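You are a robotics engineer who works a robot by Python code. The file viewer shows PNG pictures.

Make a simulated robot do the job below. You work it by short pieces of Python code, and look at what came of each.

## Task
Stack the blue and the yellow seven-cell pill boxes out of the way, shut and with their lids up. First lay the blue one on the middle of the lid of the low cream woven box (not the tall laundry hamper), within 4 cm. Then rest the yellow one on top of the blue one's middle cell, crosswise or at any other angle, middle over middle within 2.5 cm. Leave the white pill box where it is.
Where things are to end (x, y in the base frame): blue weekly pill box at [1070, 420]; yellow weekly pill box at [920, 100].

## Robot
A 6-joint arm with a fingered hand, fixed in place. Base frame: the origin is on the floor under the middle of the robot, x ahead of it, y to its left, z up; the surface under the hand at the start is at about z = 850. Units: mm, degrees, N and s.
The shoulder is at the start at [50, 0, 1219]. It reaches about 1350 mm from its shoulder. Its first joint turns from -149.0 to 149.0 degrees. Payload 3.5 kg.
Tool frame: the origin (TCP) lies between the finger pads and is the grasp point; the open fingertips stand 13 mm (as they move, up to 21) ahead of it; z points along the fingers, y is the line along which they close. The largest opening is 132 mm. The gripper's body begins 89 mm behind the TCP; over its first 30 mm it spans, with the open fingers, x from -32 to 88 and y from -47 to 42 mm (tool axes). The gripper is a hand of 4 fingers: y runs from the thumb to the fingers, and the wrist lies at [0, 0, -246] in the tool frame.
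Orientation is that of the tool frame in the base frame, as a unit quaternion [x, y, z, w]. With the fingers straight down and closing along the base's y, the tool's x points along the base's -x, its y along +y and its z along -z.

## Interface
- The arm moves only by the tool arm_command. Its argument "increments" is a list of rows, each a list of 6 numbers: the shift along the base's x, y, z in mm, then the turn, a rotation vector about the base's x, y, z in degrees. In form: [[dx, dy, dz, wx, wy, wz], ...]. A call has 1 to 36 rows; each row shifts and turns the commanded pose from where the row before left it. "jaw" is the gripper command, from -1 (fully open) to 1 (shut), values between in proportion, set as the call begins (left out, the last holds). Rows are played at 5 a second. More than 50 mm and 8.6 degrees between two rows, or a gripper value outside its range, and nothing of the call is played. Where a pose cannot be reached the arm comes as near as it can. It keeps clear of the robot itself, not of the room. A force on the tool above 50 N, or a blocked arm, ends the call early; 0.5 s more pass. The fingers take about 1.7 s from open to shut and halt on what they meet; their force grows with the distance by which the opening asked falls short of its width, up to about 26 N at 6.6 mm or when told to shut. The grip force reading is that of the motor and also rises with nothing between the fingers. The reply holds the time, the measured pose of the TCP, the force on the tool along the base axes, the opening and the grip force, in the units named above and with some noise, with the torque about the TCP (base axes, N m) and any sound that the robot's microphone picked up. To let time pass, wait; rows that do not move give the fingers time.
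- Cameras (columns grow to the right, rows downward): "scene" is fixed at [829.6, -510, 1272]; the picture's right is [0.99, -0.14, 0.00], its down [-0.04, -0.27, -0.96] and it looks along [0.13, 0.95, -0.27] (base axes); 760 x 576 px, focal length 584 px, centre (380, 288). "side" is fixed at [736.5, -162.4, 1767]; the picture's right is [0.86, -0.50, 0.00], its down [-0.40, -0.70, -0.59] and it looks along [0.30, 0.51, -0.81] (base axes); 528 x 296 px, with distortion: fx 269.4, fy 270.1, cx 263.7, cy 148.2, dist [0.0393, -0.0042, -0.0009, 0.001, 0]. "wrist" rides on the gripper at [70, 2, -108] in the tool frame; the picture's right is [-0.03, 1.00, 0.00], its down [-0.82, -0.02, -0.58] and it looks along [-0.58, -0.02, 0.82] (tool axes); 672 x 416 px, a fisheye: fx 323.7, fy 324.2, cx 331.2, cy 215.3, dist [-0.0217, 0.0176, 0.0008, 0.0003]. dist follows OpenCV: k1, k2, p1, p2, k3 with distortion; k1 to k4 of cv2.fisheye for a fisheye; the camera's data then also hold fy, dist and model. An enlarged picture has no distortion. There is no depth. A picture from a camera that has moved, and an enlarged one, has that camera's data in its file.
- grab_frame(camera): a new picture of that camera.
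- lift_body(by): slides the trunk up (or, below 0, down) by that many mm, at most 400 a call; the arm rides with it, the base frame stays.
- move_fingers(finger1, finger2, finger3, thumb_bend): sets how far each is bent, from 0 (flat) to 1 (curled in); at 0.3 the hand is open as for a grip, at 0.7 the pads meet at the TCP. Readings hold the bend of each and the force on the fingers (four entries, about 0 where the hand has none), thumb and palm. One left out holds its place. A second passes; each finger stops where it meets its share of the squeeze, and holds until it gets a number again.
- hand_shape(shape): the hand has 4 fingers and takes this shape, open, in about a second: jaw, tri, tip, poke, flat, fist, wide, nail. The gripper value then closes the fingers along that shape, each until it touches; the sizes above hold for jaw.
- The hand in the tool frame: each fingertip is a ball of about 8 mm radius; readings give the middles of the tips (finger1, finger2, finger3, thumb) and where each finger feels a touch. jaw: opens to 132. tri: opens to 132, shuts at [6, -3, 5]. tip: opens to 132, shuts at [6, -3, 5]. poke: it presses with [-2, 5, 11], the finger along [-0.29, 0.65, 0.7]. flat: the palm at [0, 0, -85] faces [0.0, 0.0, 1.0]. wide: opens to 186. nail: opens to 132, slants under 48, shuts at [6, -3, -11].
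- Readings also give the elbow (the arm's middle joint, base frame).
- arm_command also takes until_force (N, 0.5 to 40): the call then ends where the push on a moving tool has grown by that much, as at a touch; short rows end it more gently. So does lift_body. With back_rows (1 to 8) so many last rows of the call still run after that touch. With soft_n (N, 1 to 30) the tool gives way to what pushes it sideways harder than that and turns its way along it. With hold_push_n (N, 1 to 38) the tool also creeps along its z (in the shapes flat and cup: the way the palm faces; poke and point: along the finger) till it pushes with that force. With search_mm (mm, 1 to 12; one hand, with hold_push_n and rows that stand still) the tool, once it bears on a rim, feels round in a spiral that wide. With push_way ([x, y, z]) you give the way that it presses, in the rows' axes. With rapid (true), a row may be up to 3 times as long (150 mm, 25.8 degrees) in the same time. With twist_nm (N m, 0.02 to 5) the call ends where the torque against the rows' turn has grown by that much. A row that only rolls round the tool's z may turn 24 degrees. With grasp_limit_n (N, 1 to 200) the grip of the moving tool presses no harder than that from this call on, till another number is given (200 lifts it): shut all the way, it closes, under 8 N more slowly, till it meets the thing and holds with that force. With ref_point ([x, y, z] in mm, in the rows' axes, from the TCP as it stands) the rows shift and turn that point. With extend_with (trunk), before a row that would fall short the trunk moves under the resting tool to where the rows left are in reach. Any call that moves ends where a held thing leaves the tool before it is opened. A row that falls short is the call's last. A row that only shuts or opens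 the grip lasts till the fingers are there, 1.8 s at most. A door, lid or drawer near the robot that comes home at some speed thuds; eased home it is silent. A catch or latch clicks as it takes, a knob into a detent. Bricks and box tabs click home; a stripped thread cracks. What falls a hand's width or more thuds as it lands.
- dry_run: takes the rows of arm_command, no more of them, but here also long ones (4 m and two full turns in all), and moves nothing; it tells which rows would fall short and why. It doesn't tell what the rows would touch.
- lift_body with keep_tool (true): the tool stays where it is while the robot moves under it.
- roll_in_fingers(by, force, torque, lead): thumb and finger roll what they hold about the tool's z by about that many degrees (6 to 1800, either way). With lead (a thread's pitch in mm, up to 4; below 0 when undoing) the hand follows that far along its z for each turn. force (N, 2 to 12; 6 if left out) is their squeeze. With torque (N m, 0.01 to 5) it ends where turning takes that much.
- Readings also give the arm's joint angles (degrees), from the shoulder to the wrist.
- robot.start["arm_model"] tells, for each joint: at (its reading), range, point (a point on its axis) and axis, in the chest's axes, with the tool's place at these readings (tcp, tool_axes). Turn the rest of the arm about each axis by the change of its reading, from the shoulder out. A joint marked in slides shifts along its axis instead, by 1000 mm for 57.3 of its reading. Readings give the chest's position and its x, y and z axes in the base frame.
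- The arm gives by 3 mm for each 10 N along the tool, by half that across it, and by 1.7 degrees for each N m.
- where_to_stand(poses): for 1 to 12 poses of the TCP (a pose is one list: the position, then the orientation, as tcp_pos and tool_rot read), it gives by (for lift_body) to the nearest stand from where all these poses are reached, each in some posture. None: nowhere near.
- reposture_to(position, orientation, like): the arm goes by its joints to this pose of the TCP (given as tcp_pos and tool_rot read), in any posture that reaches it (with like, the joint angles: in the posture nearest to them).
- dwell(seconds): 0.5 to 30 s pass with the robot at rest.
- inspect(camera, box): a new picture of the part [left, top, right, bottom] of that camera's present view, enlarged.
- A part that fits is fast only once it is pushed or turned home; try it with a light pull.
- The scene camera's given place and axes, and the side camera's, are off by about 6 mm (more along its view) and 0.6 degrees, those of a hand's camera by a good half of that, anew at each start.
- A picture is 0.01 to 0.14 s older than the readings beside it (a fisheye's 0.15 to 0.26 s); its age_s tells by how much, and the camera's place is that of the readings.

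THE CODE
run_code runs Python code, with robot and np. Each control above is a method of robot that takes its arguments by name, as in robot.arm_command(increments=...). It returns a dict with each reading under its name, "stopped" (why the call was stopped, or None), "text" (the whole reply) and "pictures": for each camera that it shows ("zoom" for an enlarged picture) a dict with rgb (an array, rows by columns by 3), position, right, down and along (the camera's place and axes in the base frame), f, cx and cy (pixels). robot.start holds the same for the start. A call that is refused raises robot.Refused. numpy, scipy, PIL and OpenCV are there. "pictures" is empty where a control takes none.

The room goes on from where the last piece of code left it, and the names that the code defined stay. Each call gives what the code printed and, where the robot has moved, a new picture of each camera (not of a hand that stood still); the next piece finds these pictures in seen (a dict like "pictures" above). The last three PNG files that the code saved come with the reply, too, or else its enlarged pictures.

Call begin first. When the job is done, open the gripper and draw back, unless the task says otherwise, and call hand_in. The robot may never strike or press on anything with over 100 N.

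Request:
begin()

```text
The code runs in /workdir/runs/start0.
clock: 0.0
tcp_pos: [950.6, 165.1, 972.9]
tool_rot: [0.0, 1.0, 0.001, 0.0]
force: [0.6, 0.8, 0.4]
wrist_torque: [0.02, -0.02, -0.03]
gripper_width: 132.1
gripper_force: 0.1
shape: jaw
bend: [0.3, 0.3, 0.3, 0.3]
finger forces: [0.1, 0.1, 0.1, 0.0, 0.1, 0.0]
fingertips: [[18.3, 73.9, 5.2], [-18.6, 73.2, 4.8], [-17.9, -73.8, 4.7], [17.7, -74.0, 4.2]]
joint angles: [-10.3, 0.0, 11.0, 13.9, 0.0, -90.0, -79.7]
elbow: [852.6, 145.2, 1220.0]
trunk travel left (down, up): [-884.0, 86.0]
chest position: [0.5, -0.3, 1219.3]
chest axes: [[1.0, 0.0, 0.0], [0.0, 1.0, 0.0], [0.0, 0.0, 1.0]]
at 0 s; pictures: scene, wrist, side
```

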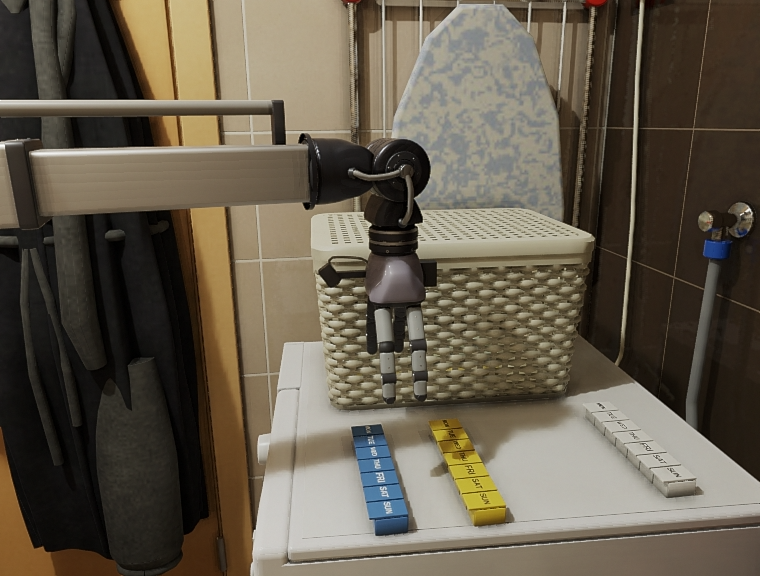

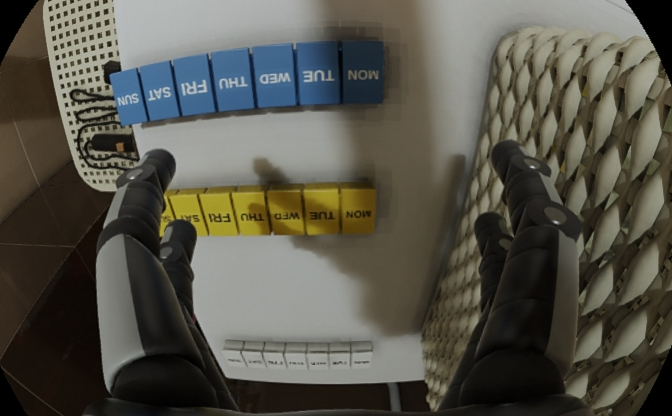

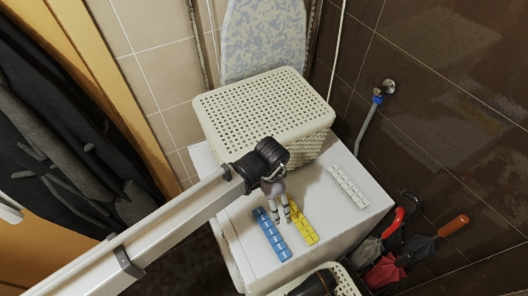

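```python
s=robot.start
for k,v in s.items():
    if k!='pictures': print(k, v)
for k,p in s['pictures'].items():
    print(k,{a:(b if a!='rgb' else b.shape) for a,b in p.items()})
r1=robot.inspect(camera='scene',box=[320,390,560,570])
r2=robot.inspect(camera='scene',box=[290,170,630,430])
r3=robot.inspect(camera='side',box=[170,50,410,290])
```

```text
stopped None
text clock: 0.0
tcp_pos: [950.6, 165.1, 972.9]
tool_rot: [0.0, 1.0, 0.001, 0.0]
force: [0.6, 0.8, 0.4]
wrist_torque: [0.02, -0.02, -0.03]
gripper_width: 132.1
gripper_force: 0.1
shape: jaw
bend: [0.3, 0.3, 0.3, 0.3]
finger forces: [0.1, 0.1, 0.1, 0.0, 0.1, 0.0]
fingertips: [[18.3, 73.9, 5.2], [-18.6, 73.2, 4.8], [-17.9, -73.8, 4.7], [17.7, -74.0, 4.2]]
joint angles: [-10.3, 0.0, 11.0, 13.9, 0.0, -90.0, -79.7]
elbow: [852.6, 145.2, 1220.0]
trunk travel left (down, up): [-884.0, 86.0]
chest position: [0.5, -0.3, 1219.3]
chest axes: [[1.0, 0.0, 0.0], [0.0, 1.0, 0.0], [0.0, 0.0, 1.0]]
clock 0.0
tcp_pos [950.6, 165.1, 972.9]
tool_rot [0.0, 1.0, 0.001, 0.0]
force [0.6, 0.8, 0.4]
wrist_torque [0.02, -0.02, -0.03]
gripper_width 132.1
gripper_force 0.1
shape jaw
bend [0.3, 0.3, 0.3, 0.3]
finger forces [0.1, 0.1, 0.1, 0.0, 0.1, 0.0]
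fingertips [[18.3, 73.9, 5.2], [-18.6, 73.2, 4.8], [-17.9, -73.8, 4.7], [17.7, -74.0, 4.2]]
joint angles [-10.3, 0.0, 11.0, 13.9, 0.0, -90.0, -79.7]
elbow [852.6, 145.2, 1220.0]
trunk travel left (down, up) [-884.0, 86.0]
chest position [0.5, -0.3, 1219.3]
chest axes [[1.0, 0.0, 0.0], [0.0, 1.0, 0.0], [0.0, 0.0, 1.0]]
arm_model {'at': [-10.31, 0.0, 11.03, 13.9, 0.05, -89.96, -79.69], 'range': [[-147.0, 147.0], [0.0, 0.0], [0.0, 18.0], [0.0, 18.0], [-164.0, 164.0], [-115.0, 115.0], [-172.0, 172.0]], 'point': [[50.0, 0.0, -110.0], [50.0, 0.0, 0.0], [593.6, 98.8, 0.0], [852.0, 145.8, 0.0], [852.0, 145.8, 0.0], [950.4, 163.7, 0.0], [950.4, 163.8, -65.0]], 'axis': [[0.0, 0.0, -1.0], [0.0, 0.0, 0.0], [0.9839, 0.1789, 0.0], [0.9839, 0.1789, 0.0], [0.9839, 0.1789, 0.0], [0.1789, -0.9839, -0.0008], [0.0005, 0.0009, -1.0]], 'slides': [False, False, True, True, False, False, False], 'tcp': [950.5, 164.0, -246.4], 'tool_axes': [[-1.0, 0.0001, -0.0005], [0.0001, 1.0, 0.0009], [0.0005, 0.0009, -1.0]]}
scene {'position': array([ 829.6, -510. , 1272. ]), 'right': array([ 0.9907, -0.1358,  0.    ]), 'down': array([-0.0372, -0.2715, -0.9617]), 'along': array([ 0.1306,  0.9528, -0.274 ]), 'f': 583.9, 'cx': 380.0, 'cy': 288.0, 'age_s': 0.036, 'rgb': (576, 760, 3)}
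wrist {'position': array([ 880. ,  166.3, 1079.8]), 'right': array([2.570e-02, 9.997e-01, 9.000e-04]), 'down': array([ 0.8161, -0.0215,  0.5774]), 'along': array([ 0.5773, -0.014 , -0.8164]), 'f': 323.7, 'cx': 331.2, 'cy': 215.3, 'fy': 324.2, 'dist': array([-0.0217,  0.0176,  0.0008,  0.0003]), 'model': 'fisheye', 'age_s': 0.187, 'rgb': (416, 672, 3)}
side {'position': array([ 736.5, -162.4, 1767. ]), 'right': array([ 0.8646, -0.5025,  0.    ]), 'down': array([-0.4046, -0.6962, -0.5929]), 'along': array([ 0.2979,  0.5126, -0.8053]), 'f': 269.4, 'cx': 263.7, 'cy': 148.2, 'fy': 270.1, 'dist': array([ 0.0393, -0.0042, -0.0009,  0.001 ,  0.    ]), 'model': 'radial', 'age_s': 0.018, 'rgb': (296, 528, 3)}
at 0 s; pictures: 002_zoom.png, 003_zoom.png, 004_zoom.png
```

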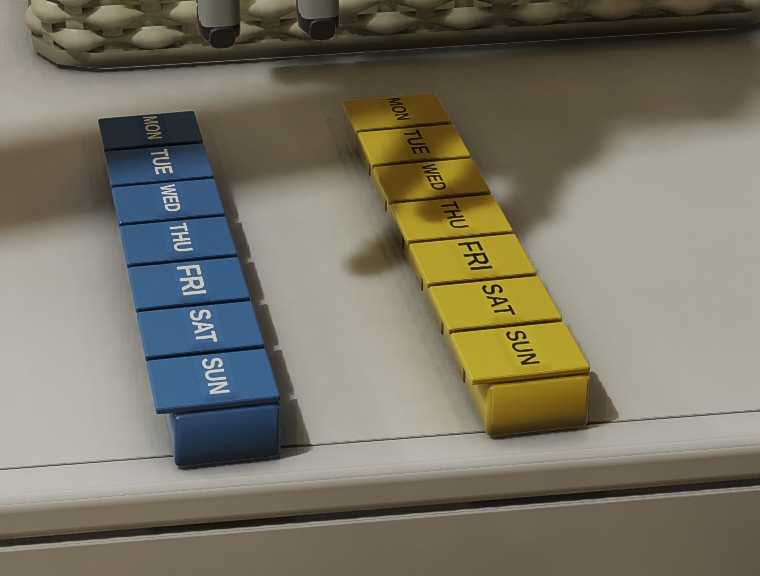

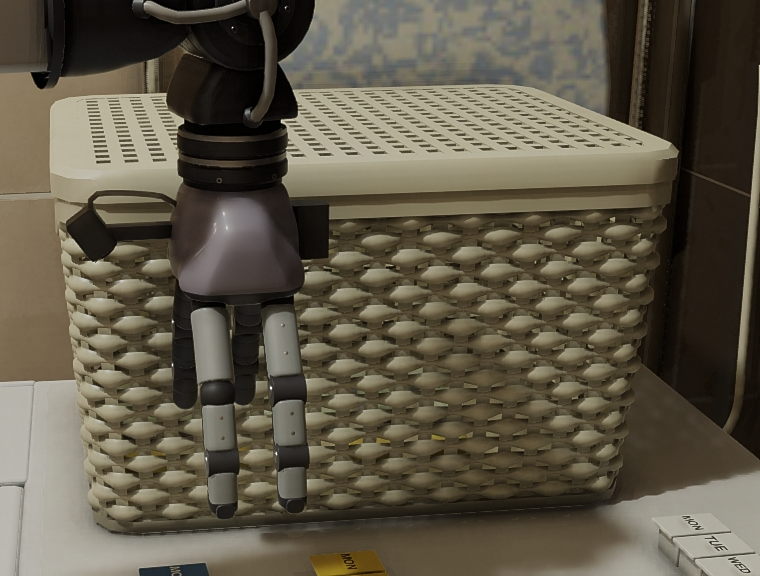

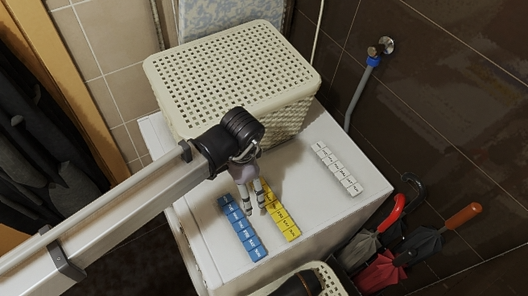

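```python
import cv2
from scipy.spatial.transform import Rotation as Rot
from PIL import Image, ImageDraw
np.set_printoptions(precision=1, suppress=True, linewidth=150)
def ray(p,u,v):
    fx=p['f']; fy=p.get('fy',fx)
    K=np.array([[fx,0,p['cx']],[0,fy,p['cy']],[0,0,1.]])
    pt=np.array([[[u,v]]],float)
    m=p.get('model')
    if m=='fisheye': n=cv2.fisheye.undistortPoints(pt,K,np.array(p['dist'],float))[0,0]
    elif m=='radial': n=cv2.undistortPoints(pt,K,np.array(p['dist'],float))[0,0]
    else: n=np.array([(u-p['cx'])/fx,(v-p['cy'])/fy])
    d=n[0]*np.array(p['right'])+n[1]*np.array(p['down'])+np.array(p['along'])
    return np.array(p['position'],float), d/np.linalg.norm(d)
def onz(p,u,v,z):
    o,d=ray(p,u,v); return o+d*(z-o[2])/d[2]
def proj(p,X):
    X=np.atleast_2d(np.array(X,float))-np.array(p['position'])
    c=np.stack([X@p['right'],X@p['down'],X@p['along']],1)
    fx=p['f']; fy=p.get('fy',fx)
    K=np.array([[fx,0,p['cx']],[0,fy,p['cy']],[0,0,1.]])
    m=p.get('model')
    if m=='fisheye': return cv2.fisheye.projectPoints(c[None],np.zeros(3),np.zeros(3),K,np.array(p['dist'],float))[0][0]
    if m=='radial': return cv2.projectPoints(c,np.zeros(3),np.zeros(3),K,np.array(p['dist'],float))[0][:,0]
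    return np.stack([c[:,0]/c[:,2]*fx+p['cx'],c[:,1]/c[:,2]*fy+p['cy']],1)
def tri(obs):
    A=np.zeros((3,3));b=np.zeros(3);R=[]
    for p,u,v in obs:
        o,d=ray(p,u,v);M=np.eye(3)-np.outer(d,d);A+=M;b+=M@o;R.append((o,M))
    X=np.linalg.solve(A,b)
    return X,np.array([np.linalg.norm(M@(X-o)) for o,M in R])
P0=robot.start['pictures']
Z1=r1['pictures']['zoom'];Z2=r2['pictures']['zoom'];Z3=r3['pictures']['zoom']
print({a:(b if a!='rgb' else b.shape) for a,b in Z3.items()})
W=P0['wrist']
print('blue MON -x',tri([(Z1,98,119),(W,384,41)]))
print('blue MON +x',tri([(Z1,194,111),(W,384,103)]))
print('blue SUN -x',tri([(Z1,156,410),(W,110,73)]))
print('blue SUN +x',tri([(Z1,279,399),(W,121,126)]))
print('yel MON -x',tri([(Z1,343,101),(W,376,189)]))
print('yel MON +x',tri([(Z1,437,94),(W,375,233)]))
for nm,uv in [('bS-',(156,410)),('bS+',(279,399)),('bM-',(98,119)),('bM+',(194,111)),('yS-',(472,381)),('yS+',(590,370)),('yM-',(343,101)),('yM+',(437,94))]:
    print(nm,onz(Z1,*uv,872))
for nm,uv in [('bb-',(177,467)),('bb+',(279,457)),('yb-',(490,436)),('yb+',(587,427))]:
    print(nm,onz(Z1,*uv,850))
r4=robot.inspect(camera='side',box=[180,55,350,180])
r5=robot.inspect(camera='wrist',box=[90,20,400,250])
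Z4=r4['pictures']['zoom'];Z5=r5['pictures']['zoom']
```

```text
{'position': array([ 736.5, -162.4, 1767. ]), 'right': array([ 0.9, -0.5,  0. ]), 'down': array([-0.4, -0.7, -0.6]), 'along': array([ 0.3,  0.5, -0.8]), 'f': 336.1, 'cx': 232.0, 'cy': 121.3, 'age_s': 0.018, 'rgb': (296, 528, 3)}
blue MON -x (array([891.2, 198.6, 874.5]), array([4.2, 4.2]))
blue MON +x (array([932.3, 199. , 875.9]), array([3.9, 3.9]))
blue SUN -x (array([892. ,   6.2, 874.4]), array([3., 3.]))
blue SUN +x (array([933.5,   5.7, 875.4]), array([3.6, 3.6]))
yel MON -x (array([996. , 195.4, 878.6]), array([3.3, 3.3]))
yel MON +x (array([1037.5,  196.8,  878.1]), array([2.7, 2.7]))
bS- [889.4   8.9 872. ]
bS+ [930.7   9.  872. ]
bM- [887.3 202.7 872. ]
bM+ [929.2 204.  872. ]
yS- [997.2   9.3 872. ]
yS+ [1038.8    9.6  872. ]
yM- [995.2 203.8 872. ]
yM+ [1037.7  204.3  872. ]
bb- [896.2   7.6 850. ]
bb+ [930.8   7.8 850. ]
yb- [1004.2    8.5  850. ]
yb+ [1038.7    8.4  850. ]
at 0 s; pictures: 005_zoom.png, 006_zoom.png
```

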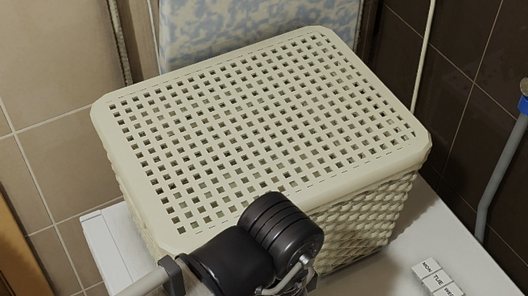

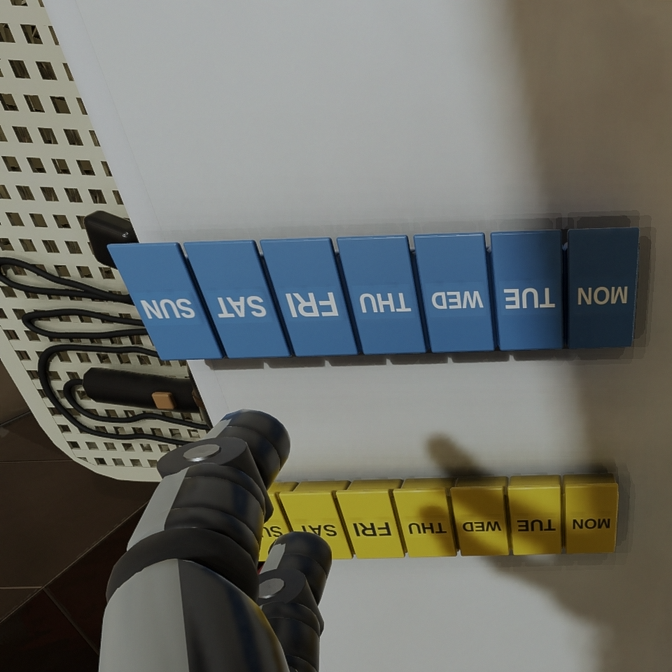

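```python
# hole field corners
print('near-left',tri([(Z2,102,161),(Z4,181,231)]))
print('far-left',tri([(Z2,92,97),(Z4,112,107)]))
print('near-right',tri([(Z2,634,141),(Z4,406,138)]))
print('far-right',tri([(Z2,502,88),(Z4,315,40)]))
for z in (1070,1080,1090):
    print(z,[onz(Z4,u,v,z) for u,v in [(181,231),(112,107),(406,138),(315,40)]])
print('box bottom',onz(Z2,115,533,850),onz(Z2,605,505,850))
r6=robot.inspect(camera='scene',box=[470,190,610,290])
r7=robot.inspect(camera='scene',box=[295,190,435,290])
Z6=r6['pictures']['zoom'];Z7=r7['pictures']['zoom']
```

```text
near-left (array([ 879.7,  290.9, 1110.7]), array([4.4, 4.4]))
far-left (array([ 888. ,  537. , 1114.1]), array([5.6, 5.6]))
near-right (array([1220.3,  272.8, 1117.5]), array([1., 1.]))
far-right (array([1223.1,  513.1, 1118.4]), array([4., 4.]))
1070 [array([ 893.4,  319.7, 1070. ]), array([ 904.4,  585.5, 1070. ]), array([1257. ,  304.5, 1070. ]), array([1264.4,  563.9, 1070. ])]
1080 [array([ 891.2,  312.7, 1080. ]), array([ 901.9,  574.8, 1080. ]), array([1249.5,  297.8, 1080. ]), array([1256.8,  553.5, 1080. ])]
1090 [array([ 888.9,  305.8, 1090. ]), array([ 899.5,  564.1, 1090. ]), array([1242.1,  291.1, 1090. ]), array([1249.3,  543.1, 1090. ])]
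box bottom [878.8 292.5 850. ] [1229.8  286.9  850. ]
at 0 s; pictures: 007_zoom.png, 008_zoom.png
```

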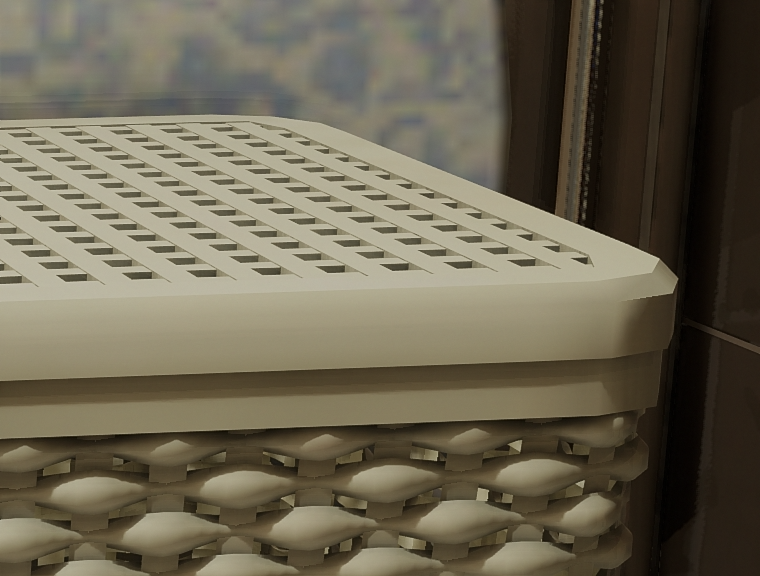

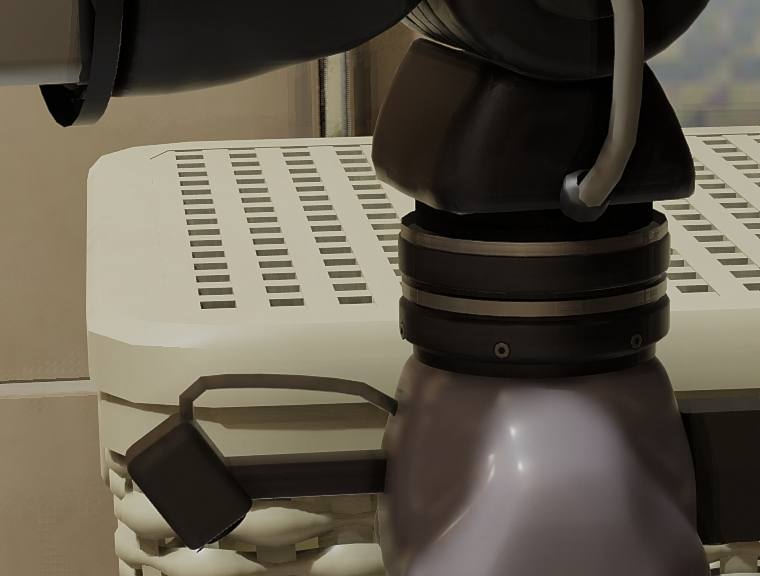

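```python
last={'r':robot.start}
def st(r):
    last['r']=r
    print('t',r['clock'],'pos',r['tcp_pos'],'rot',r['tool_rot'],'F',r['force'],'w',r['gripper_width'],'gf',r['gripper_force'],'J',r['joint angles'],'trunk',r['trunk travel left (down, up)'],'stop',r['stopped'])
    return r
def Rof(yaw,tilt):
    # hand points horizontally toward azimuth yaw, tilted 'tilt' from straight down, camera side up
    a=np.radians(yaw);t=np.radians(tilt);h=np.array([np.cos(a),np.sin(a),0]);u=np.array([0,0,1.])
    z=h*np.sin(t)-u*np.cos(t);x=h*np.cos(t)+u*np.sin(t);y=np.cross(z,x)
    return Rot.from_matrix(np.stack([x,y,z],1))
cmd={'p':np.array(robot.start['tcp_pos']),'R':Rot.from_quat(robot.start['tool_rot'])}
def sync(r=None):
    r=r or last['r'];cmd['p']=np.array(r['tcp_pos']);cmd['R']=Rot.from_quat(r['tool_rot'])
def rows_to(p,R=None,step=25,astep=5,p0=None,R0=None):
    p0=cmd['p'] if p0 is None else p0;R0=cmd['R'] if R0 is None else R0
    R=R0 if R is None else R
    d=np.array(p,float)-p0;w=(R*R0.inv()).as_rotvec(degrees=True)
    n=int(max(1,np.ceil(np.linalg.norm(d)/step),np.ceil(np.linalg.norm(w)/astep)))
    return [list(map(float,np.r_[d,w]/n))]*n
def go(p,R=None,step=25,astep=5,**k):
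    rows=rows_to(p,R,step,astep)
    for i in range(0,len(rows),36):
        r=robot.arm_command(increments=rows[i:i+36],**k)
        if r['stopped']: break
    st(r)
    if r['stopped']: sync(r); print(r['text'])
    else:
        cmd['p']=np.array(p,float); cmd['R']=R if R is not None else cmd['R']
    return r
for nm,p,R in [('grasp b',[913,90,878],Rof(90,60)),('grasp y',[1021,90,878],Rof(90,60)),('place',[1055,400,1170],Rof(90,60)),('place0',[1055,400,1170],Rof(0,60)),('down',[1055,400,1130],Rof(90,0))]:
    print(nm,robot.where_to_stand(poses=[list(p)+list(R.as_quat())])['text'])
print(robot.dry_run(increments=rows_to([950,40,990])+rows_to([950,40,990],Rof(90,0),p0=np.array([950,40,990.])))['text'])
r=go([950,40,990])
r=go([950,40,990],Rof(90,0))
print(r['text'])
```

```text
grasp b by: None
grasp y by: None
place by: None
place0 by: None
down by: None
would fall short: row 1, 2, 4, 6 (row 1: the arm can't take that pose from this posture; short by 11.0 mm and 0.0 degrees; no clear posture reaches the last pose from here; with extend_with the robot looks for a place from which the rows are in reach)
fingertips at the last pose, as now bent (base frame): [[1024.0, 57.0, 985.0], [1024.0, 21.0, 985.0], [876.0, 21.0, 985.0], [876.0, 57.0, 985.0]]
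t 0.9 pos [949.0, 141.7, 973.0] rot [0.0, 1.0, 0.001, 0.0] F [-1.2, -0.1, -0.1] w 132.1 gf 0.0 J [-9.0, 0.0, 10.9, 13.8, 0.1, -90.0, -81.0] trunk [-884.0, 86.0] stop None
t 5.1 pos [951.4, 141.2, 974.3] rot [0.707, 0.707, -0.001, 0.0] F [-0.4, -0.2, 0.3] w 132.1 gf 0.0 J [-9.0, 0.0, 11.0, 13.7, -0.1, -90.1, 9.0] trunk [-884.0, 86.0] stop None
clock: 5.1
tcp_pos: [951.4, 141.2, 974.3]
tool_rot: [0.707, 0.707, -0.001, 0.0]
force: [-0.4, -0.2, 0.3]
wrist_torque: [0.01, 0.01, 0.01]
gripper_width: 132.1
gripper_force: 0.0
shape: jaw
bend: [0.3, 0.3, 0.3, 0.3]
finger forces: [0.0, 0.0, 0.0, 0.0, 0.1, 0.1]
fingertips: [[18.3, 73.9, 5.2], [-18.6, 73.2, 4.8], [-17.9, -73.8, 4.7], [17.7, -74.0, 4.2]]
joint angles: [-9.0, 0.0, 11.0, 13.7, -0.1, -90.1, 9.0]
elbow: [850.6, 128.8, 1218.5]
joints allow a turn about the tool's z of: [160.0, -180.0]
trunk travel left (down, up): [-884.0, 86.0]
chest position: [0.5, -0.3, 1219.3]
chest axes: [[1.0, 0.0, 0.0], [0.0, 1.0, 0.0], [0.0, 0.0, 1.0]]
at 5 s; pictures: scene, wrist, side
```

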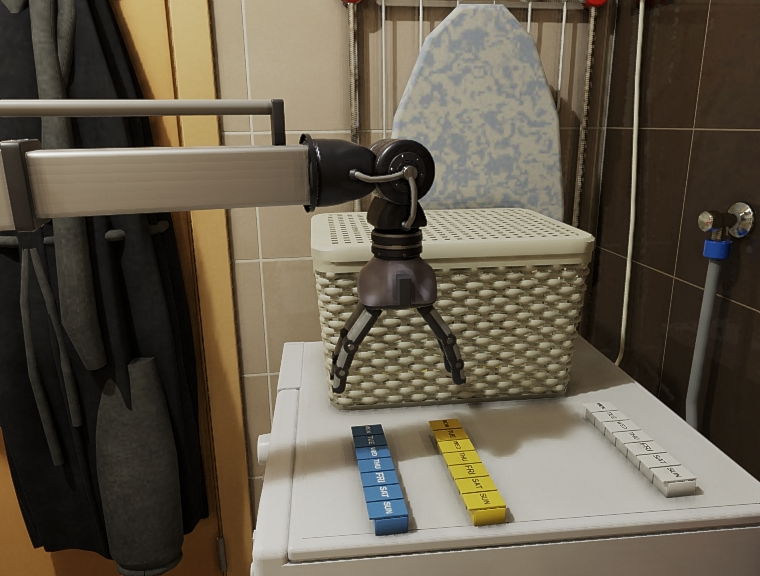

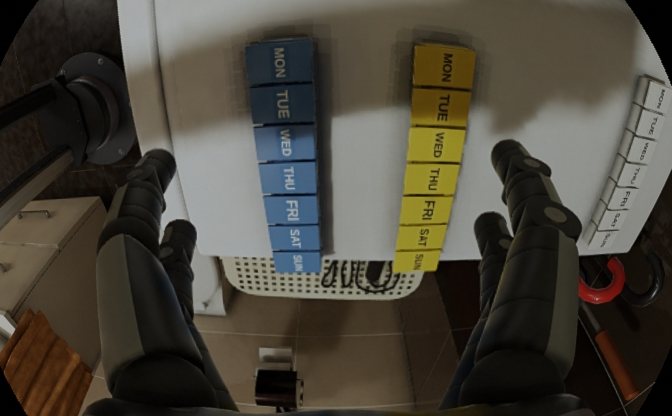

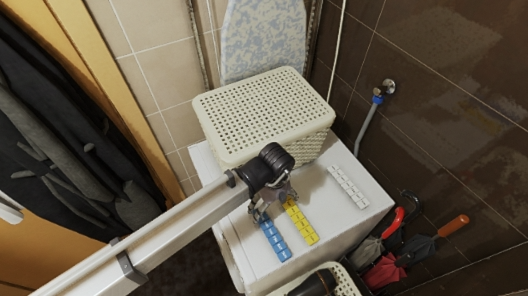

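```python
L=246.4
sync()
cmd['R']=Rof(90,0)
def wrist(p=None,R=None):
    p=cmd['p'] if p is None else p;R=cmd['R'] if R is None else R
    return np.array(p)-L*R.apply([0,0,1])
def plan(xy,R=None,step=25,astep=4):
    # TCP goes straight in xy; the wrist keeps its height
    p0=cmd['p'].copy();R0=cmd['R'];R=R0 if R is None else R
    wz=wrist()[2];w=(R*R0.inv()).as_rotvec(degrees=True);d=np.array(xy,float)-p0[:2]
    n=int(max(1,np.ceil(np.linalg.norm(d)/step),np.ceil(np.linalg.norm(w)/astep)))
    rows=[];pp=p0
    for i in range(1,n+1):
        Ri=Rot.from_rotvec(w*i/n,degrees=True)*R0
        pi=np.r_[p0[:2]+d*i/n,wz+L*Ri.apply([0,0,1])[2]]
        rows.append(list(map(float,np.r_[pi-pp,w/n])));pp=pi
    return rows,pp,R
def mv(xy,R=None,step=25,astep=4,**k):
    rows,pp,R=plan(xy,R,step,astep)
    assert len(rows)<=36
    d=robot.dry_run(increments=rows)['text']
    if 'would fall short' in d: raise RuntimeError(d)
    r=robot.arm_command(increments=rows,**k);st(r)
    if r['stopped'] or np.linalg.norm(np.array(r['tcp_pos'])-pp)>5:
        sync(r);print(r['text']);raise RuntimeError('short/stopped')
    cmd['p']=pp;cmd['R']=R
    return r
def lift(by,**k):
    r=robot.lift_body(by=float(by),**k);st(r)
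    cmd['p'][2]=r['tcp_pos'][2] if (r['stopped'] or 'until_force' in k) else cmd['p'][2]+by
    return r
print(robot.dry_run(increments=plan([950,40])[0])['text'])
r=mv([950,40])
r=robot.arm_command(increments=[[0]*6]*6,jaw=0.47);print(r['text'])
a=robot.inspect(camera='scene',box=[330,290,490,450])
```

```text
every row is in reach
fingertips at the last pose, as now bent (base frame): [[1023.0, 60.0, 968.0], [1023.0, 24.0, 968.0], [875.0, 24.0, 968.0], [875.0, 60.0, 968.0]]
t 6.5 pos [949.7, 42.1, 972.8] rot [0.706, 0.708, 0.0, 0.0] F [-0.6, 0.0, -0.8] w 132.1 gf 0.1 J [-2.7, 0.0, 10.8, 13.4, 0.0, -90.1, 2.6] trunk [-884.0, 86.0] stop None
clock: 9.7
tcp_pos: [949.7, 42.3, 972.8]
tool_rot: [0.707, 0.707, -0.001, 0.0]
force: [-0.5, 0.0, 0.4]
mean force: [0.02, 0.04, 0.13]
wrist_torque: [0.0, 0.0, 0.01]
gripper_width: 34.4
gripper_force: 0.0
shape: jaw
bend: [0.59, 0.59, 0.59, 0.59]
finger forces: [0.0, 0.0, 0.0, 0.1, 0.0, 0.1]
fingertips: [[17.6, 24.8, 5.3], [-17.6, 24.7, 4.5], [-18.4, -25.3, 4.8], [18.5, -24.9, 5.0]]
joint angles: [-2.7, 0.0, 10.8, 13.4, -0.1, -90.1, 2.7]
elbow: [849.5, 39.7, 1219.2]
joints allow a turn about the tool's z of: [170.0, -170.0]
trunk travel left (down, up): [-884.0, 86.0]
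chest position: [0.5, -0.3, 1219.3]
chest axes: [[1.0, 0.0, 0.0], [0.0, 1.0, 0.0], [0.0, 0.0, 1.0]]
at 10 s; pictures: scene, wrist, side, 022_zoom.png
```

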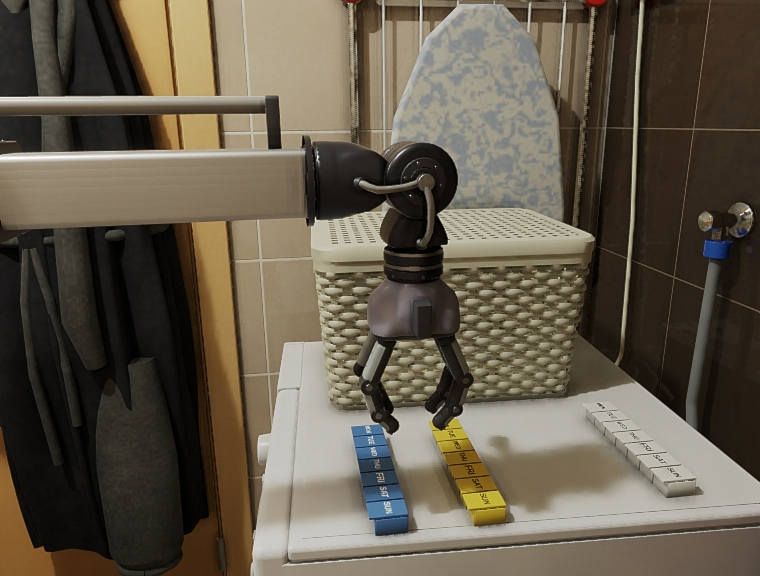

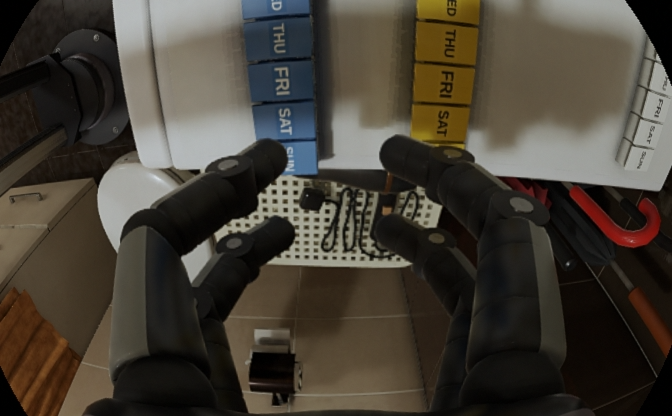

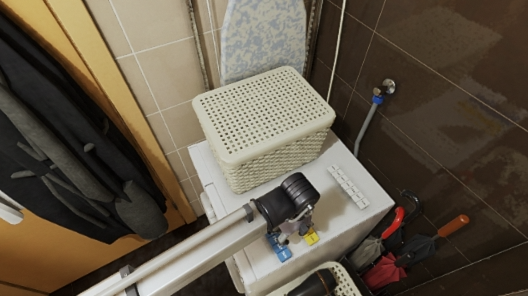

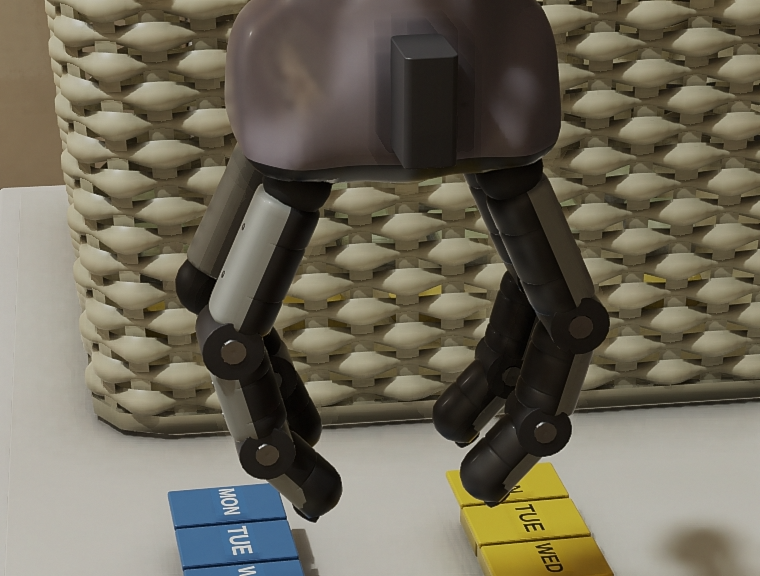

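```python
PA=dict(seen)
r=robot.arm_command(increments=[[0]*6]*3,jaw=0.0)
r=mv([913,60],Rof(90,60))
print(r['text'])
```

```text
t 14.5 pos [911.8, 59.7, 1095.5] rot [0.613, 0.612, 0.356, -0.352] F [0.2, 0.4, 0.0] w 65.8 gf 0.1 J [10.0, 0.0, 10.1, 12.5, 59.7, -98.3, -5.1] trunk [-884.0, 86.0] stop None
clock: 14.5
tcp_pos: [911.8, 59.7, 1095.5]
tool_rot: [0.613, 0.612, 0.356, -0.352]
force: [0.2, 0.4, 0.0]
wrist_torque: [0.01, 0.01, -0.04]
gripper_width: 65.8
gripper_force: 0.1
shape: jaw
bend: [0.5, 0.5, 0.5, 0.5]
finger forces: [0.0, 0.0, 0.0, 0.0, 0.2, 0.0]
fingertips: [[18.3, 41.5, 4.8], [-18.1, 41.0, 5.0], [-17.8, -40.8, 5.2], [18.7, -41.6, 4.9]]
joint angles: [10.0, 0.0, 10.1, 12.5, 59.7, -98.3, -5.1]
elbow: [813.8, -135.7, 1220.7]
joints allow a turn about the tool's z of: [170.0, -160.0]
trunk travel left (down, up): [-884.0, 86.0]
chest position: [0.5, -0.3, 1219.3]
chest axes: [[1.0, 0.0, 0.0], [0.0, 1.0, 0.0], [0.0, 0.0, 1.0]]
at 15 s; pictures: scene, wrist, side
```

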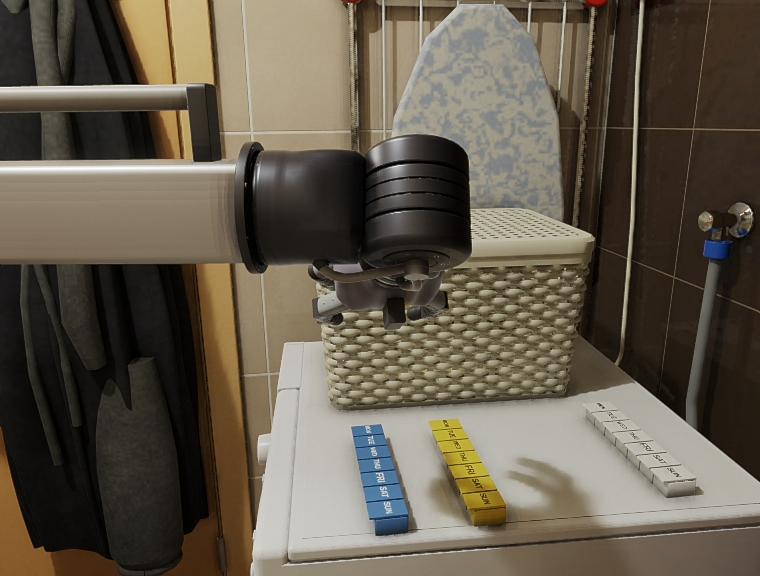

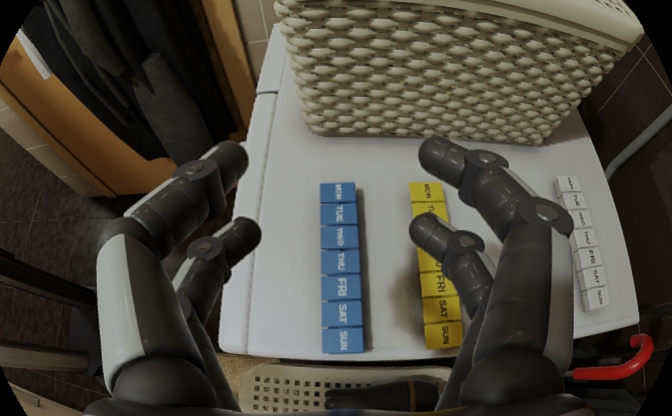

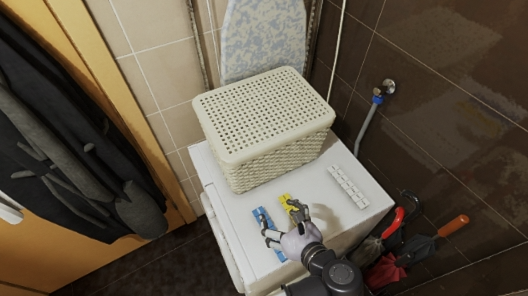

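```python
PB=dict(seen)
for xy,R in [([1055,400],Rof(90,60)),([1055,400],Rof(0,60)),([1055,400],Rof(20,60))]:
    print(robot.dry_run(increments=plan(xy,R)[0])['text'])
r=lift(-140)
r=mv([913,105])
a=robot.inspect(camera='wrist',box=[230,100,450,416]);ZA=a['pictures']['zoom']
print({k:(v if k!='rgb' else v.shape) for k,v in ZA.items()})
```

```text
every row is in reach
fingertips at the last pose, as now bent (base frame): [[1096.0, 415.0, 1109.0], [1096.0, 397.0, 1078.0], [1014.0, 397.0, 1078.0], [1014.0, 415.0, 1109.0]]
every row is in reach
fingertips at the last pose, as now bent (base frame): [[1068.0, 360.0, 1109.0], [1050.0, 360.0, 1078.0], [1050.0, 442.0, 1078.0], [1068.0, 442.0, 1109.0]]
every row is in reach
fingertips at the last pose, as now bent (base frame): [[1081.0, 367.0, 1109.0], [1064.0, 361.0, 1078.0], [1036.0, 438.0, 1078.0], [1053.0, 444.0, 1109.0]]
t 16.6 pos [912.3, 61.6, 956.4] rot [0.614, 0.611, 0.356, -0.351] F [-0.2, 0.8, -0.5] w 65.8 gf 0.1 J [10.0, 0.0, 10.1, 12.5, 59.7, -98.3, -5.1] trunk [-744.0, 226.0] stop None
t 17.4 pos [910.7, 107.4, 956.8] rot [0.613, 0.611, 0.355, -0.352] F [-0.5, -0.6, 0.4] w 65.8 gf 0.1 J [7.0, 0.0, 9.9, 12.3, 59.9, -95.8, -3.5] trunk [-744.0, 226.0] stop None
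{'position': array([ 911.7,   49.6, 1072.3]), 'right': array([ 1., -0., -0.]), 'down': array([-0. , -0.9, -0.4]), 'along': array([-0. ,  0.4, -0.9]), 'f': 582.8, 'cx': 314.5, 'cy': 228.5, 'age_s': 0.179, 'rgb': (672, 672, 3)}
at 17 s; pictures: scene, wrist, side, 034_zoom.png
```

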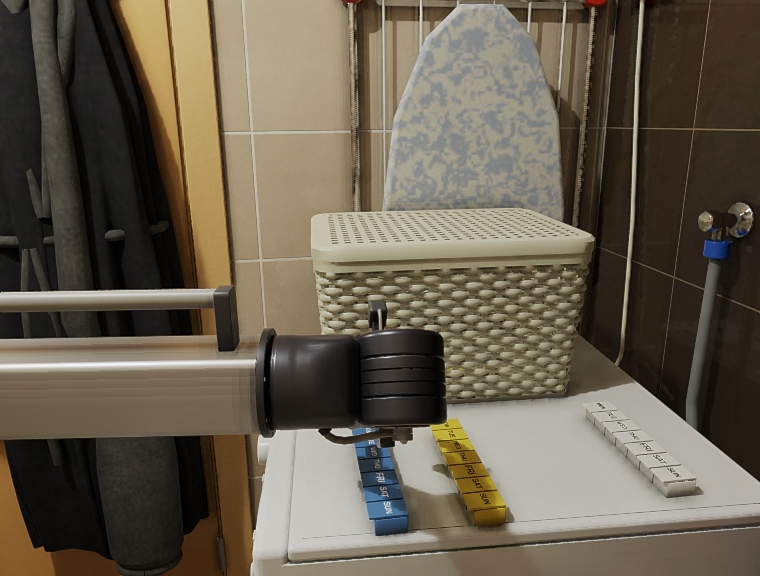

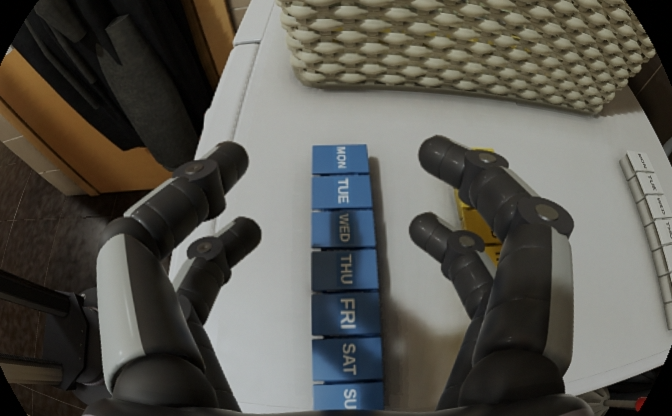

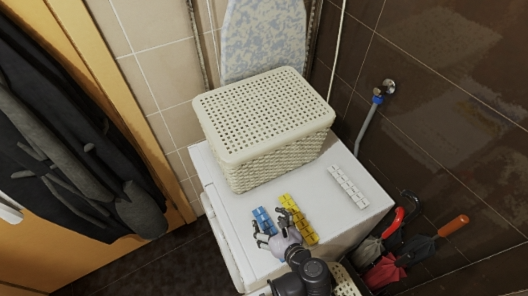

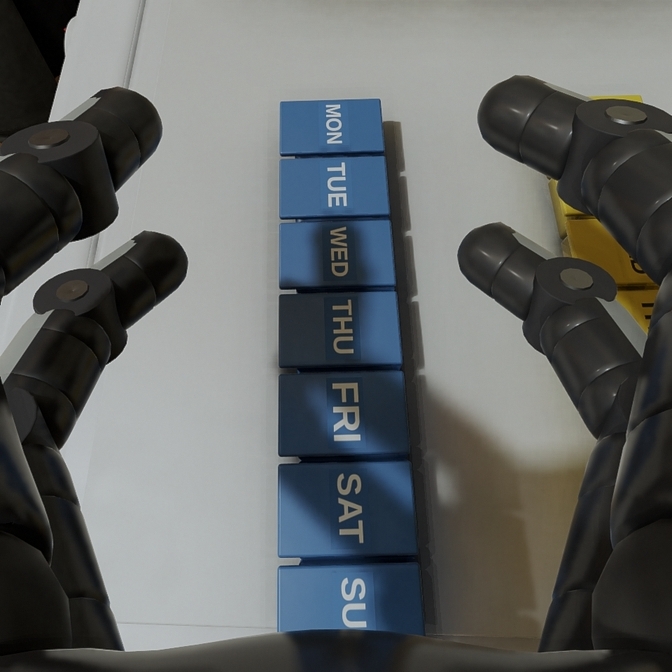

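```python
np.set_printoptions(precision=2)
WB=PB['wrist']
print('MON-',tri([(ZA,280,101),(Z5,639,228),(WB,320,183.5)]))
print('MON+',tri([(ZA,381,99),(Z5,633,346),(WB,355,183)]))
print('THU/FRI-',tri([(ZA,279,371),(Z5,334,237)]))
print('THU/FRI+',tri([(ZA,403,369),(Z5,357,354)]))
print('SAT/SUN-',tri([(ZA,277,561),(Z5,182,242)]))
print('SAT/SUN+',tri([(ZA,419,559),(Z5,224,358)]))
for z in (872,875):
    print(z,[onz(ZA,u,v,z) for u,v in [(280,101),(381,99),(279,291),(397,289),(279,371),(403,369),(277,561),(419,559)]])
    print([onz(WB,u,v,z) for u,v in [(320,183.5),(355,183),(323,353),(363,353)]])
# check the camera against the fingertips
R=Rot.from_quat(last['r']['tool_rot']);tp=np.array(last['r']['tcp_pos'])
tips=tp+R.apply(last['r']['fingertips']);print(tips,proj(ZA,tips))
```

```text
MON- (array([896.44, 198.21, 876.99]), array([0.44, 0.84, 1.04]))
MON+ (array([938.3 , 199.66, 874.06]), array([0.11, 1.17, 1.11]))
THU/FRI- (array([896.34,  88.29, 874.08]), array([0.49, 0.49]))
THU/FRI+ (array([937.35,  87.39, 877.24]), array([0.77, 0.77]))
SAT/SUN- (array([896.34,  32.48, 873.9 ]), array([0.34, 0.34]))
SAT/SUN+ (array([937.72,  32.47, 876.44]), array([0.74, 0.74]))
872 [array([896.16, 201.45, 872.  ]), array([938.67, 201.16, 872.  ]), array([896.42, 117.42, 872.  ]), array([938.97, 117.18, 872.  ]), array([896.66,  88.82, 872.  ]), array([938.82,  88.62, 872.  ]), array([896.52,  32.41, 872.  ]), array([939.05,  32.26, 872.  ])]
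[array([896.85, 202.07, 872.  ]), array([939.39, 201.6 , 872.  ]), array([898.57,   4.86, 872.  ]), array([939.43,   3.69, 872.  ])]
875 [array([896.39, 199.18, 875.  ]), array([938.27, 198.89, 875.  ]), array([896.65, 116.4 , 875.  ]), array([938.56, 116.16, 875.  ]), array([896.88,  88.24, 875.  ]), array([938.42,  88.03, 875.  ]), array([896.75,  32.67, 875.  ]), array([938.64,  32.52, 875.  ])]
[array([896.99, 200.3 , 875.  ]), array([939.16, 199.84, 875.  ]), array([898.7 ,   4.84, 875.  ]), array([939.2 ,   3.68, 875.  ])]
[[952.23 120.51 970.35]
 [951.72 102.5  938.72]
 [869.92 103.2  938.69]
 [869.13 121.18 970.46]] [[511.23 120.04]
 [483.63 256.66]
 [151.72 261.64]
 [115.52 126.97]]
at 17 s; pictures: none, as the robot has not moved
```

```python
def meas(n=4):
    ps=[];qs=[]
    for i in range(n):
        r=robot.dwell(seconds=0.5);ps.append(r['tcp_pos']);qs.append(r['tool_rot'])
    last['r']=r
    return np.mean(ps,0),Rot.from_quat(qs).mean()
def resync():
    p,R=meas();cmd['p']=p;cmd['R']=R;print('meas',p,'rot err vs Rof(90,60)',(R*Rof(90,60).inv()).as_rotvec(degrees=True))
resync()
r=mv([918.5,106.5],Rof(90,60),jaw=0.09)
r=lift(-50)
resync()
a=robot.inspect(camera='wrist',box=[230,100,450,416]);ZB=a['pictures']['zoom']
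```

```text
meas [911.   107.12 957.  ] rot err vs Rof(90,60) [ 0.09 -0.2  -0.3 ]
t 20.1 pos [919.2, 105.4, 956.4] rot [0.613, 0.613, 0.351, -0.355] F [0.9, 0.7, 0.6] w 59.4 gf 0.1 J [7.0, 0.0, 10.2, 12.6, 59.7, -96.4, -3.4] trunk [-744.0, 226.0] stop None
t 21.2 pos [919.6, 106.1, 905.6] rot [0.611, 0.612, 0.353, -0.358] F [0.2, 0.1, -0.1] w 59.9 gf 0.1 J [7.0, 0.0, 10.2, 12.6, 60.1, -96.5, -3.4] trunk [-694.0, 276.0] stop None
meas [919.6 106.1 905.5] rot err vs Rof(90,60) [0.34 0.31 0.27]
at 23 s; pictures: scene, wrist, side, 047_zoom.png
```

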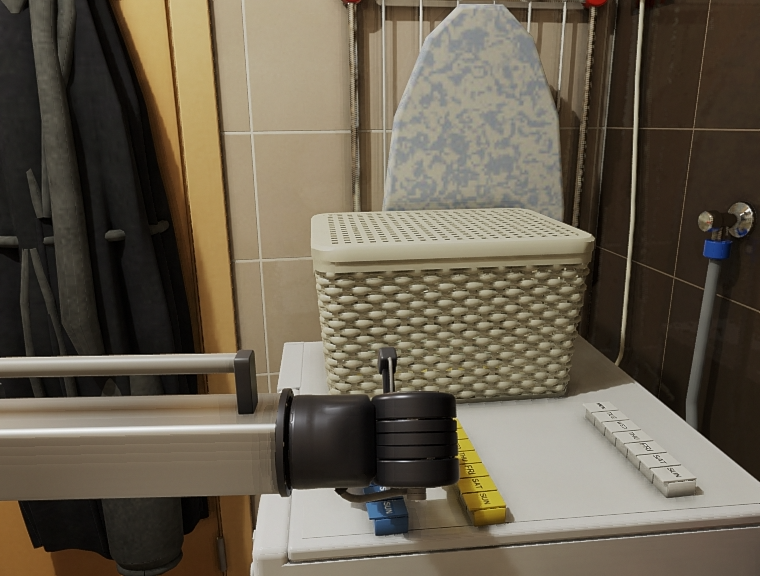

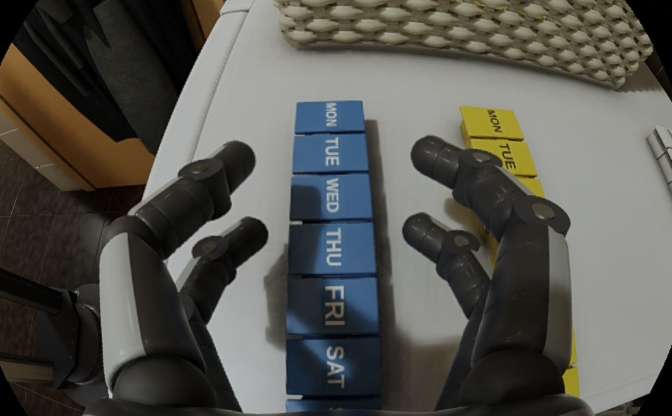

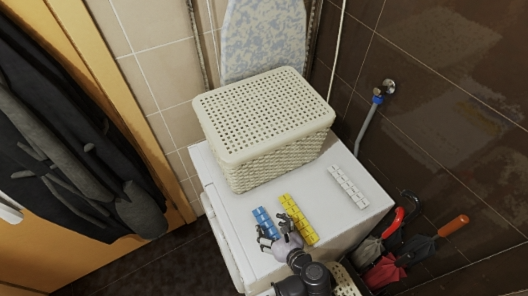

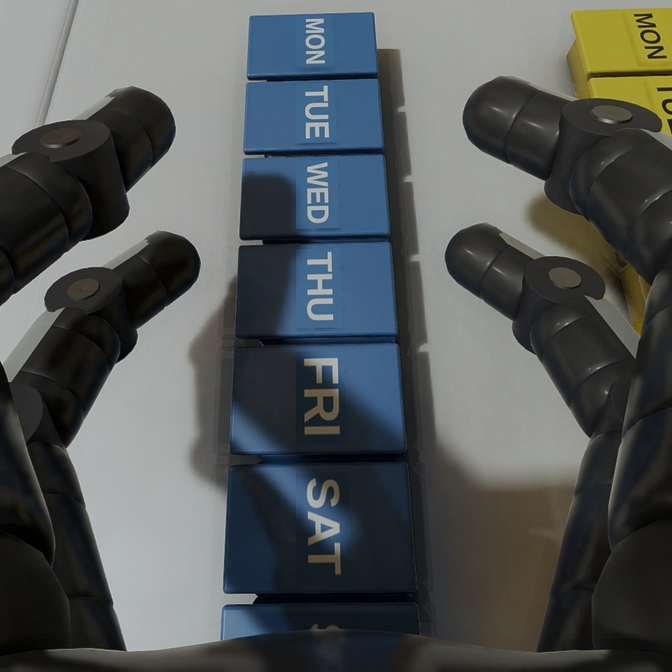

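```python
print([onz(ZB,u,v,874.5) for u,v in [(249,15),(373,13),(239,242),(389,241),(235,340),(398,340),(224,596),(416,596)]])
print('tri',tri([(ZB,249,15),(ZA,280,101),(Z5,639,228)]),tri([(ZB,373,13),(ZA,381,99),(Z5,633,346)]))
r=lift(-18)
r=lift(-16,until_force=2.0)
print(r['text'])
```

```text
[array([897.  , 194.65, 874.5 ]), array([938.29, 194.18, 874.5 ]), array([897.63, 111.95, 874.5 ]), array([938.59, 111.5 , 874.5 ]), array([897.92,  84.76, 874.5 ]), array([939.21,  84.21, 874.5 ]), array([898.39,  29.26, 874.5 ]), array([939.33,  29.13, 874.5 ])]
tri (array([896.24, 199.09, 872.09]), array([1.42, 1.83, 0.52])) (array([938.64, 200.23, 870.3 ]), array([1.32, 1.77, 0.62]))
t 24.2 pos [918.8, 106.9, 888.1] rot [0.611, 0.612, 0.353, -0.358] F [-0.5, 0.4, 0.6] w 59.9 gf 0.0 J [7.0, 0.0, 10.2, 12.6, 60.1, -96.5, -3.4] trunk [-676.0, 294.0] stop None
t 25.7 pos [918.0, 105.8, 877.6] rot [0.611, 0.613, 0.352, -0.356] F [0.9, -0.7, 0.9] w 60.0 gf 0.0 J [7.0, 0.0, 10.2, 12.6, 60.0, -96.4, -3.5] trunk [-665.0, 305.0] stop the force on the tool changed by as much as was asked; the commanded pose is now the measured one
clock: 25.7
tcp_pos: [918.0, 105.8, 877.6]
tool_rot: [0.611, 0.613, 0.352, -0.356]
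force: [0.9, -0.7, 0.9]
wrist_torque: [-0.02, -0.01, -0.01]
gripper_width: 60.0
gripper_force: 0.0
shape: jaw
bend: [0.52, 0.52, 0.52, 0.52]
finger forces: [0.0, 1.0, 0.1, 0.0, 0.0, 0.1]
fingertips: [[18.4, 38.1, 5.2], [-17.9, 38.4, 5.0], [-18.4, -38.0, 5.7], [17.8, -37.9, 5.5]]
touch: [-, [-22.6, 39.0, 15.4], -, -]
joint angles: [7.0, 0.0, 10.2, 12.6, 60.0, -96.4, -3.5]
elbow: [817.7, -94.2, 1000.8]
trunk travel left (down, up): [-665.0, 305.0]
chest position: [0.2, 0.2, 999.5]
chest axes: [[1.0, 0.0, 0.0003], [0.0, 1.0, 0.0], [-0.0003, 0.0, 1.0]]
stopped: the force on the tool changed by as much as was asked; the commanded pose is now the measured one
at 26 s; pictures: scene, wrist, side
```

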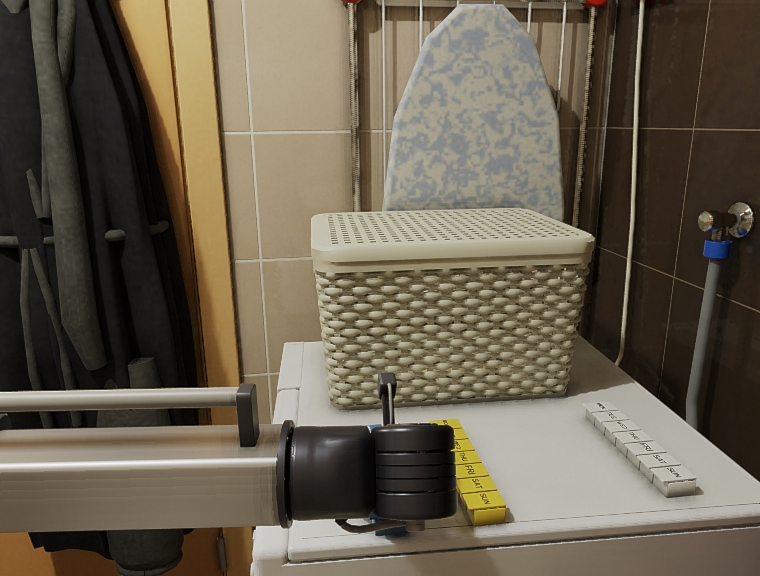

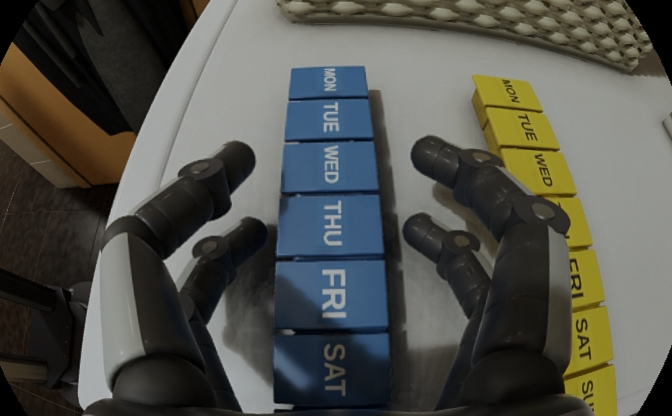

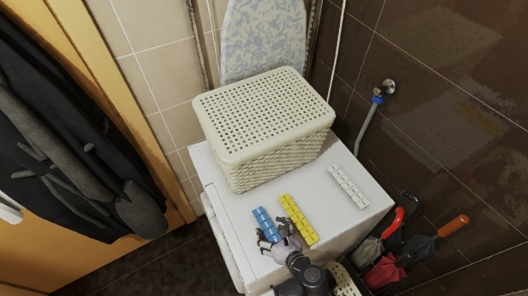

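```python
r=lift(2)
resync()
a=robot.inspect(camera='wrist',box=[200,50,470,320]);ZC=a['pictures']['zoom']
tips=cmd['p']+cmd['R'].apply(last['r']['fingertips']);print(tips,proj(ZC,tips))
```

```text
t 26.4 pos [919.7, 106.2, 878.9] rot [0.611, 0.612, 0.352, -0.358] F [0.6, 0.5, 0.4] w 60.1 gf 0.1 J [7.0, 0.0, 10.2, 12.6, 60.0, -96.4, -3.4] trunk [-667.0, 303.0] stop None
meas [919.8  106.3  878.67] rot err vs Rof(90,60) [0.27 0.38 0.31]
[[957.91 120.15 891.82]
 [958.1  101.98 860.4 ]
 [881.7  101.92 860.12]
 [881.91 119.69 891.66]] [[543.57 288.01]
 [517.48 448.32]
 [156.8  455.78]
 [123.73 300.49]]
at 28 s; pictures: scene, wrist, side, 057_zoom.png
```

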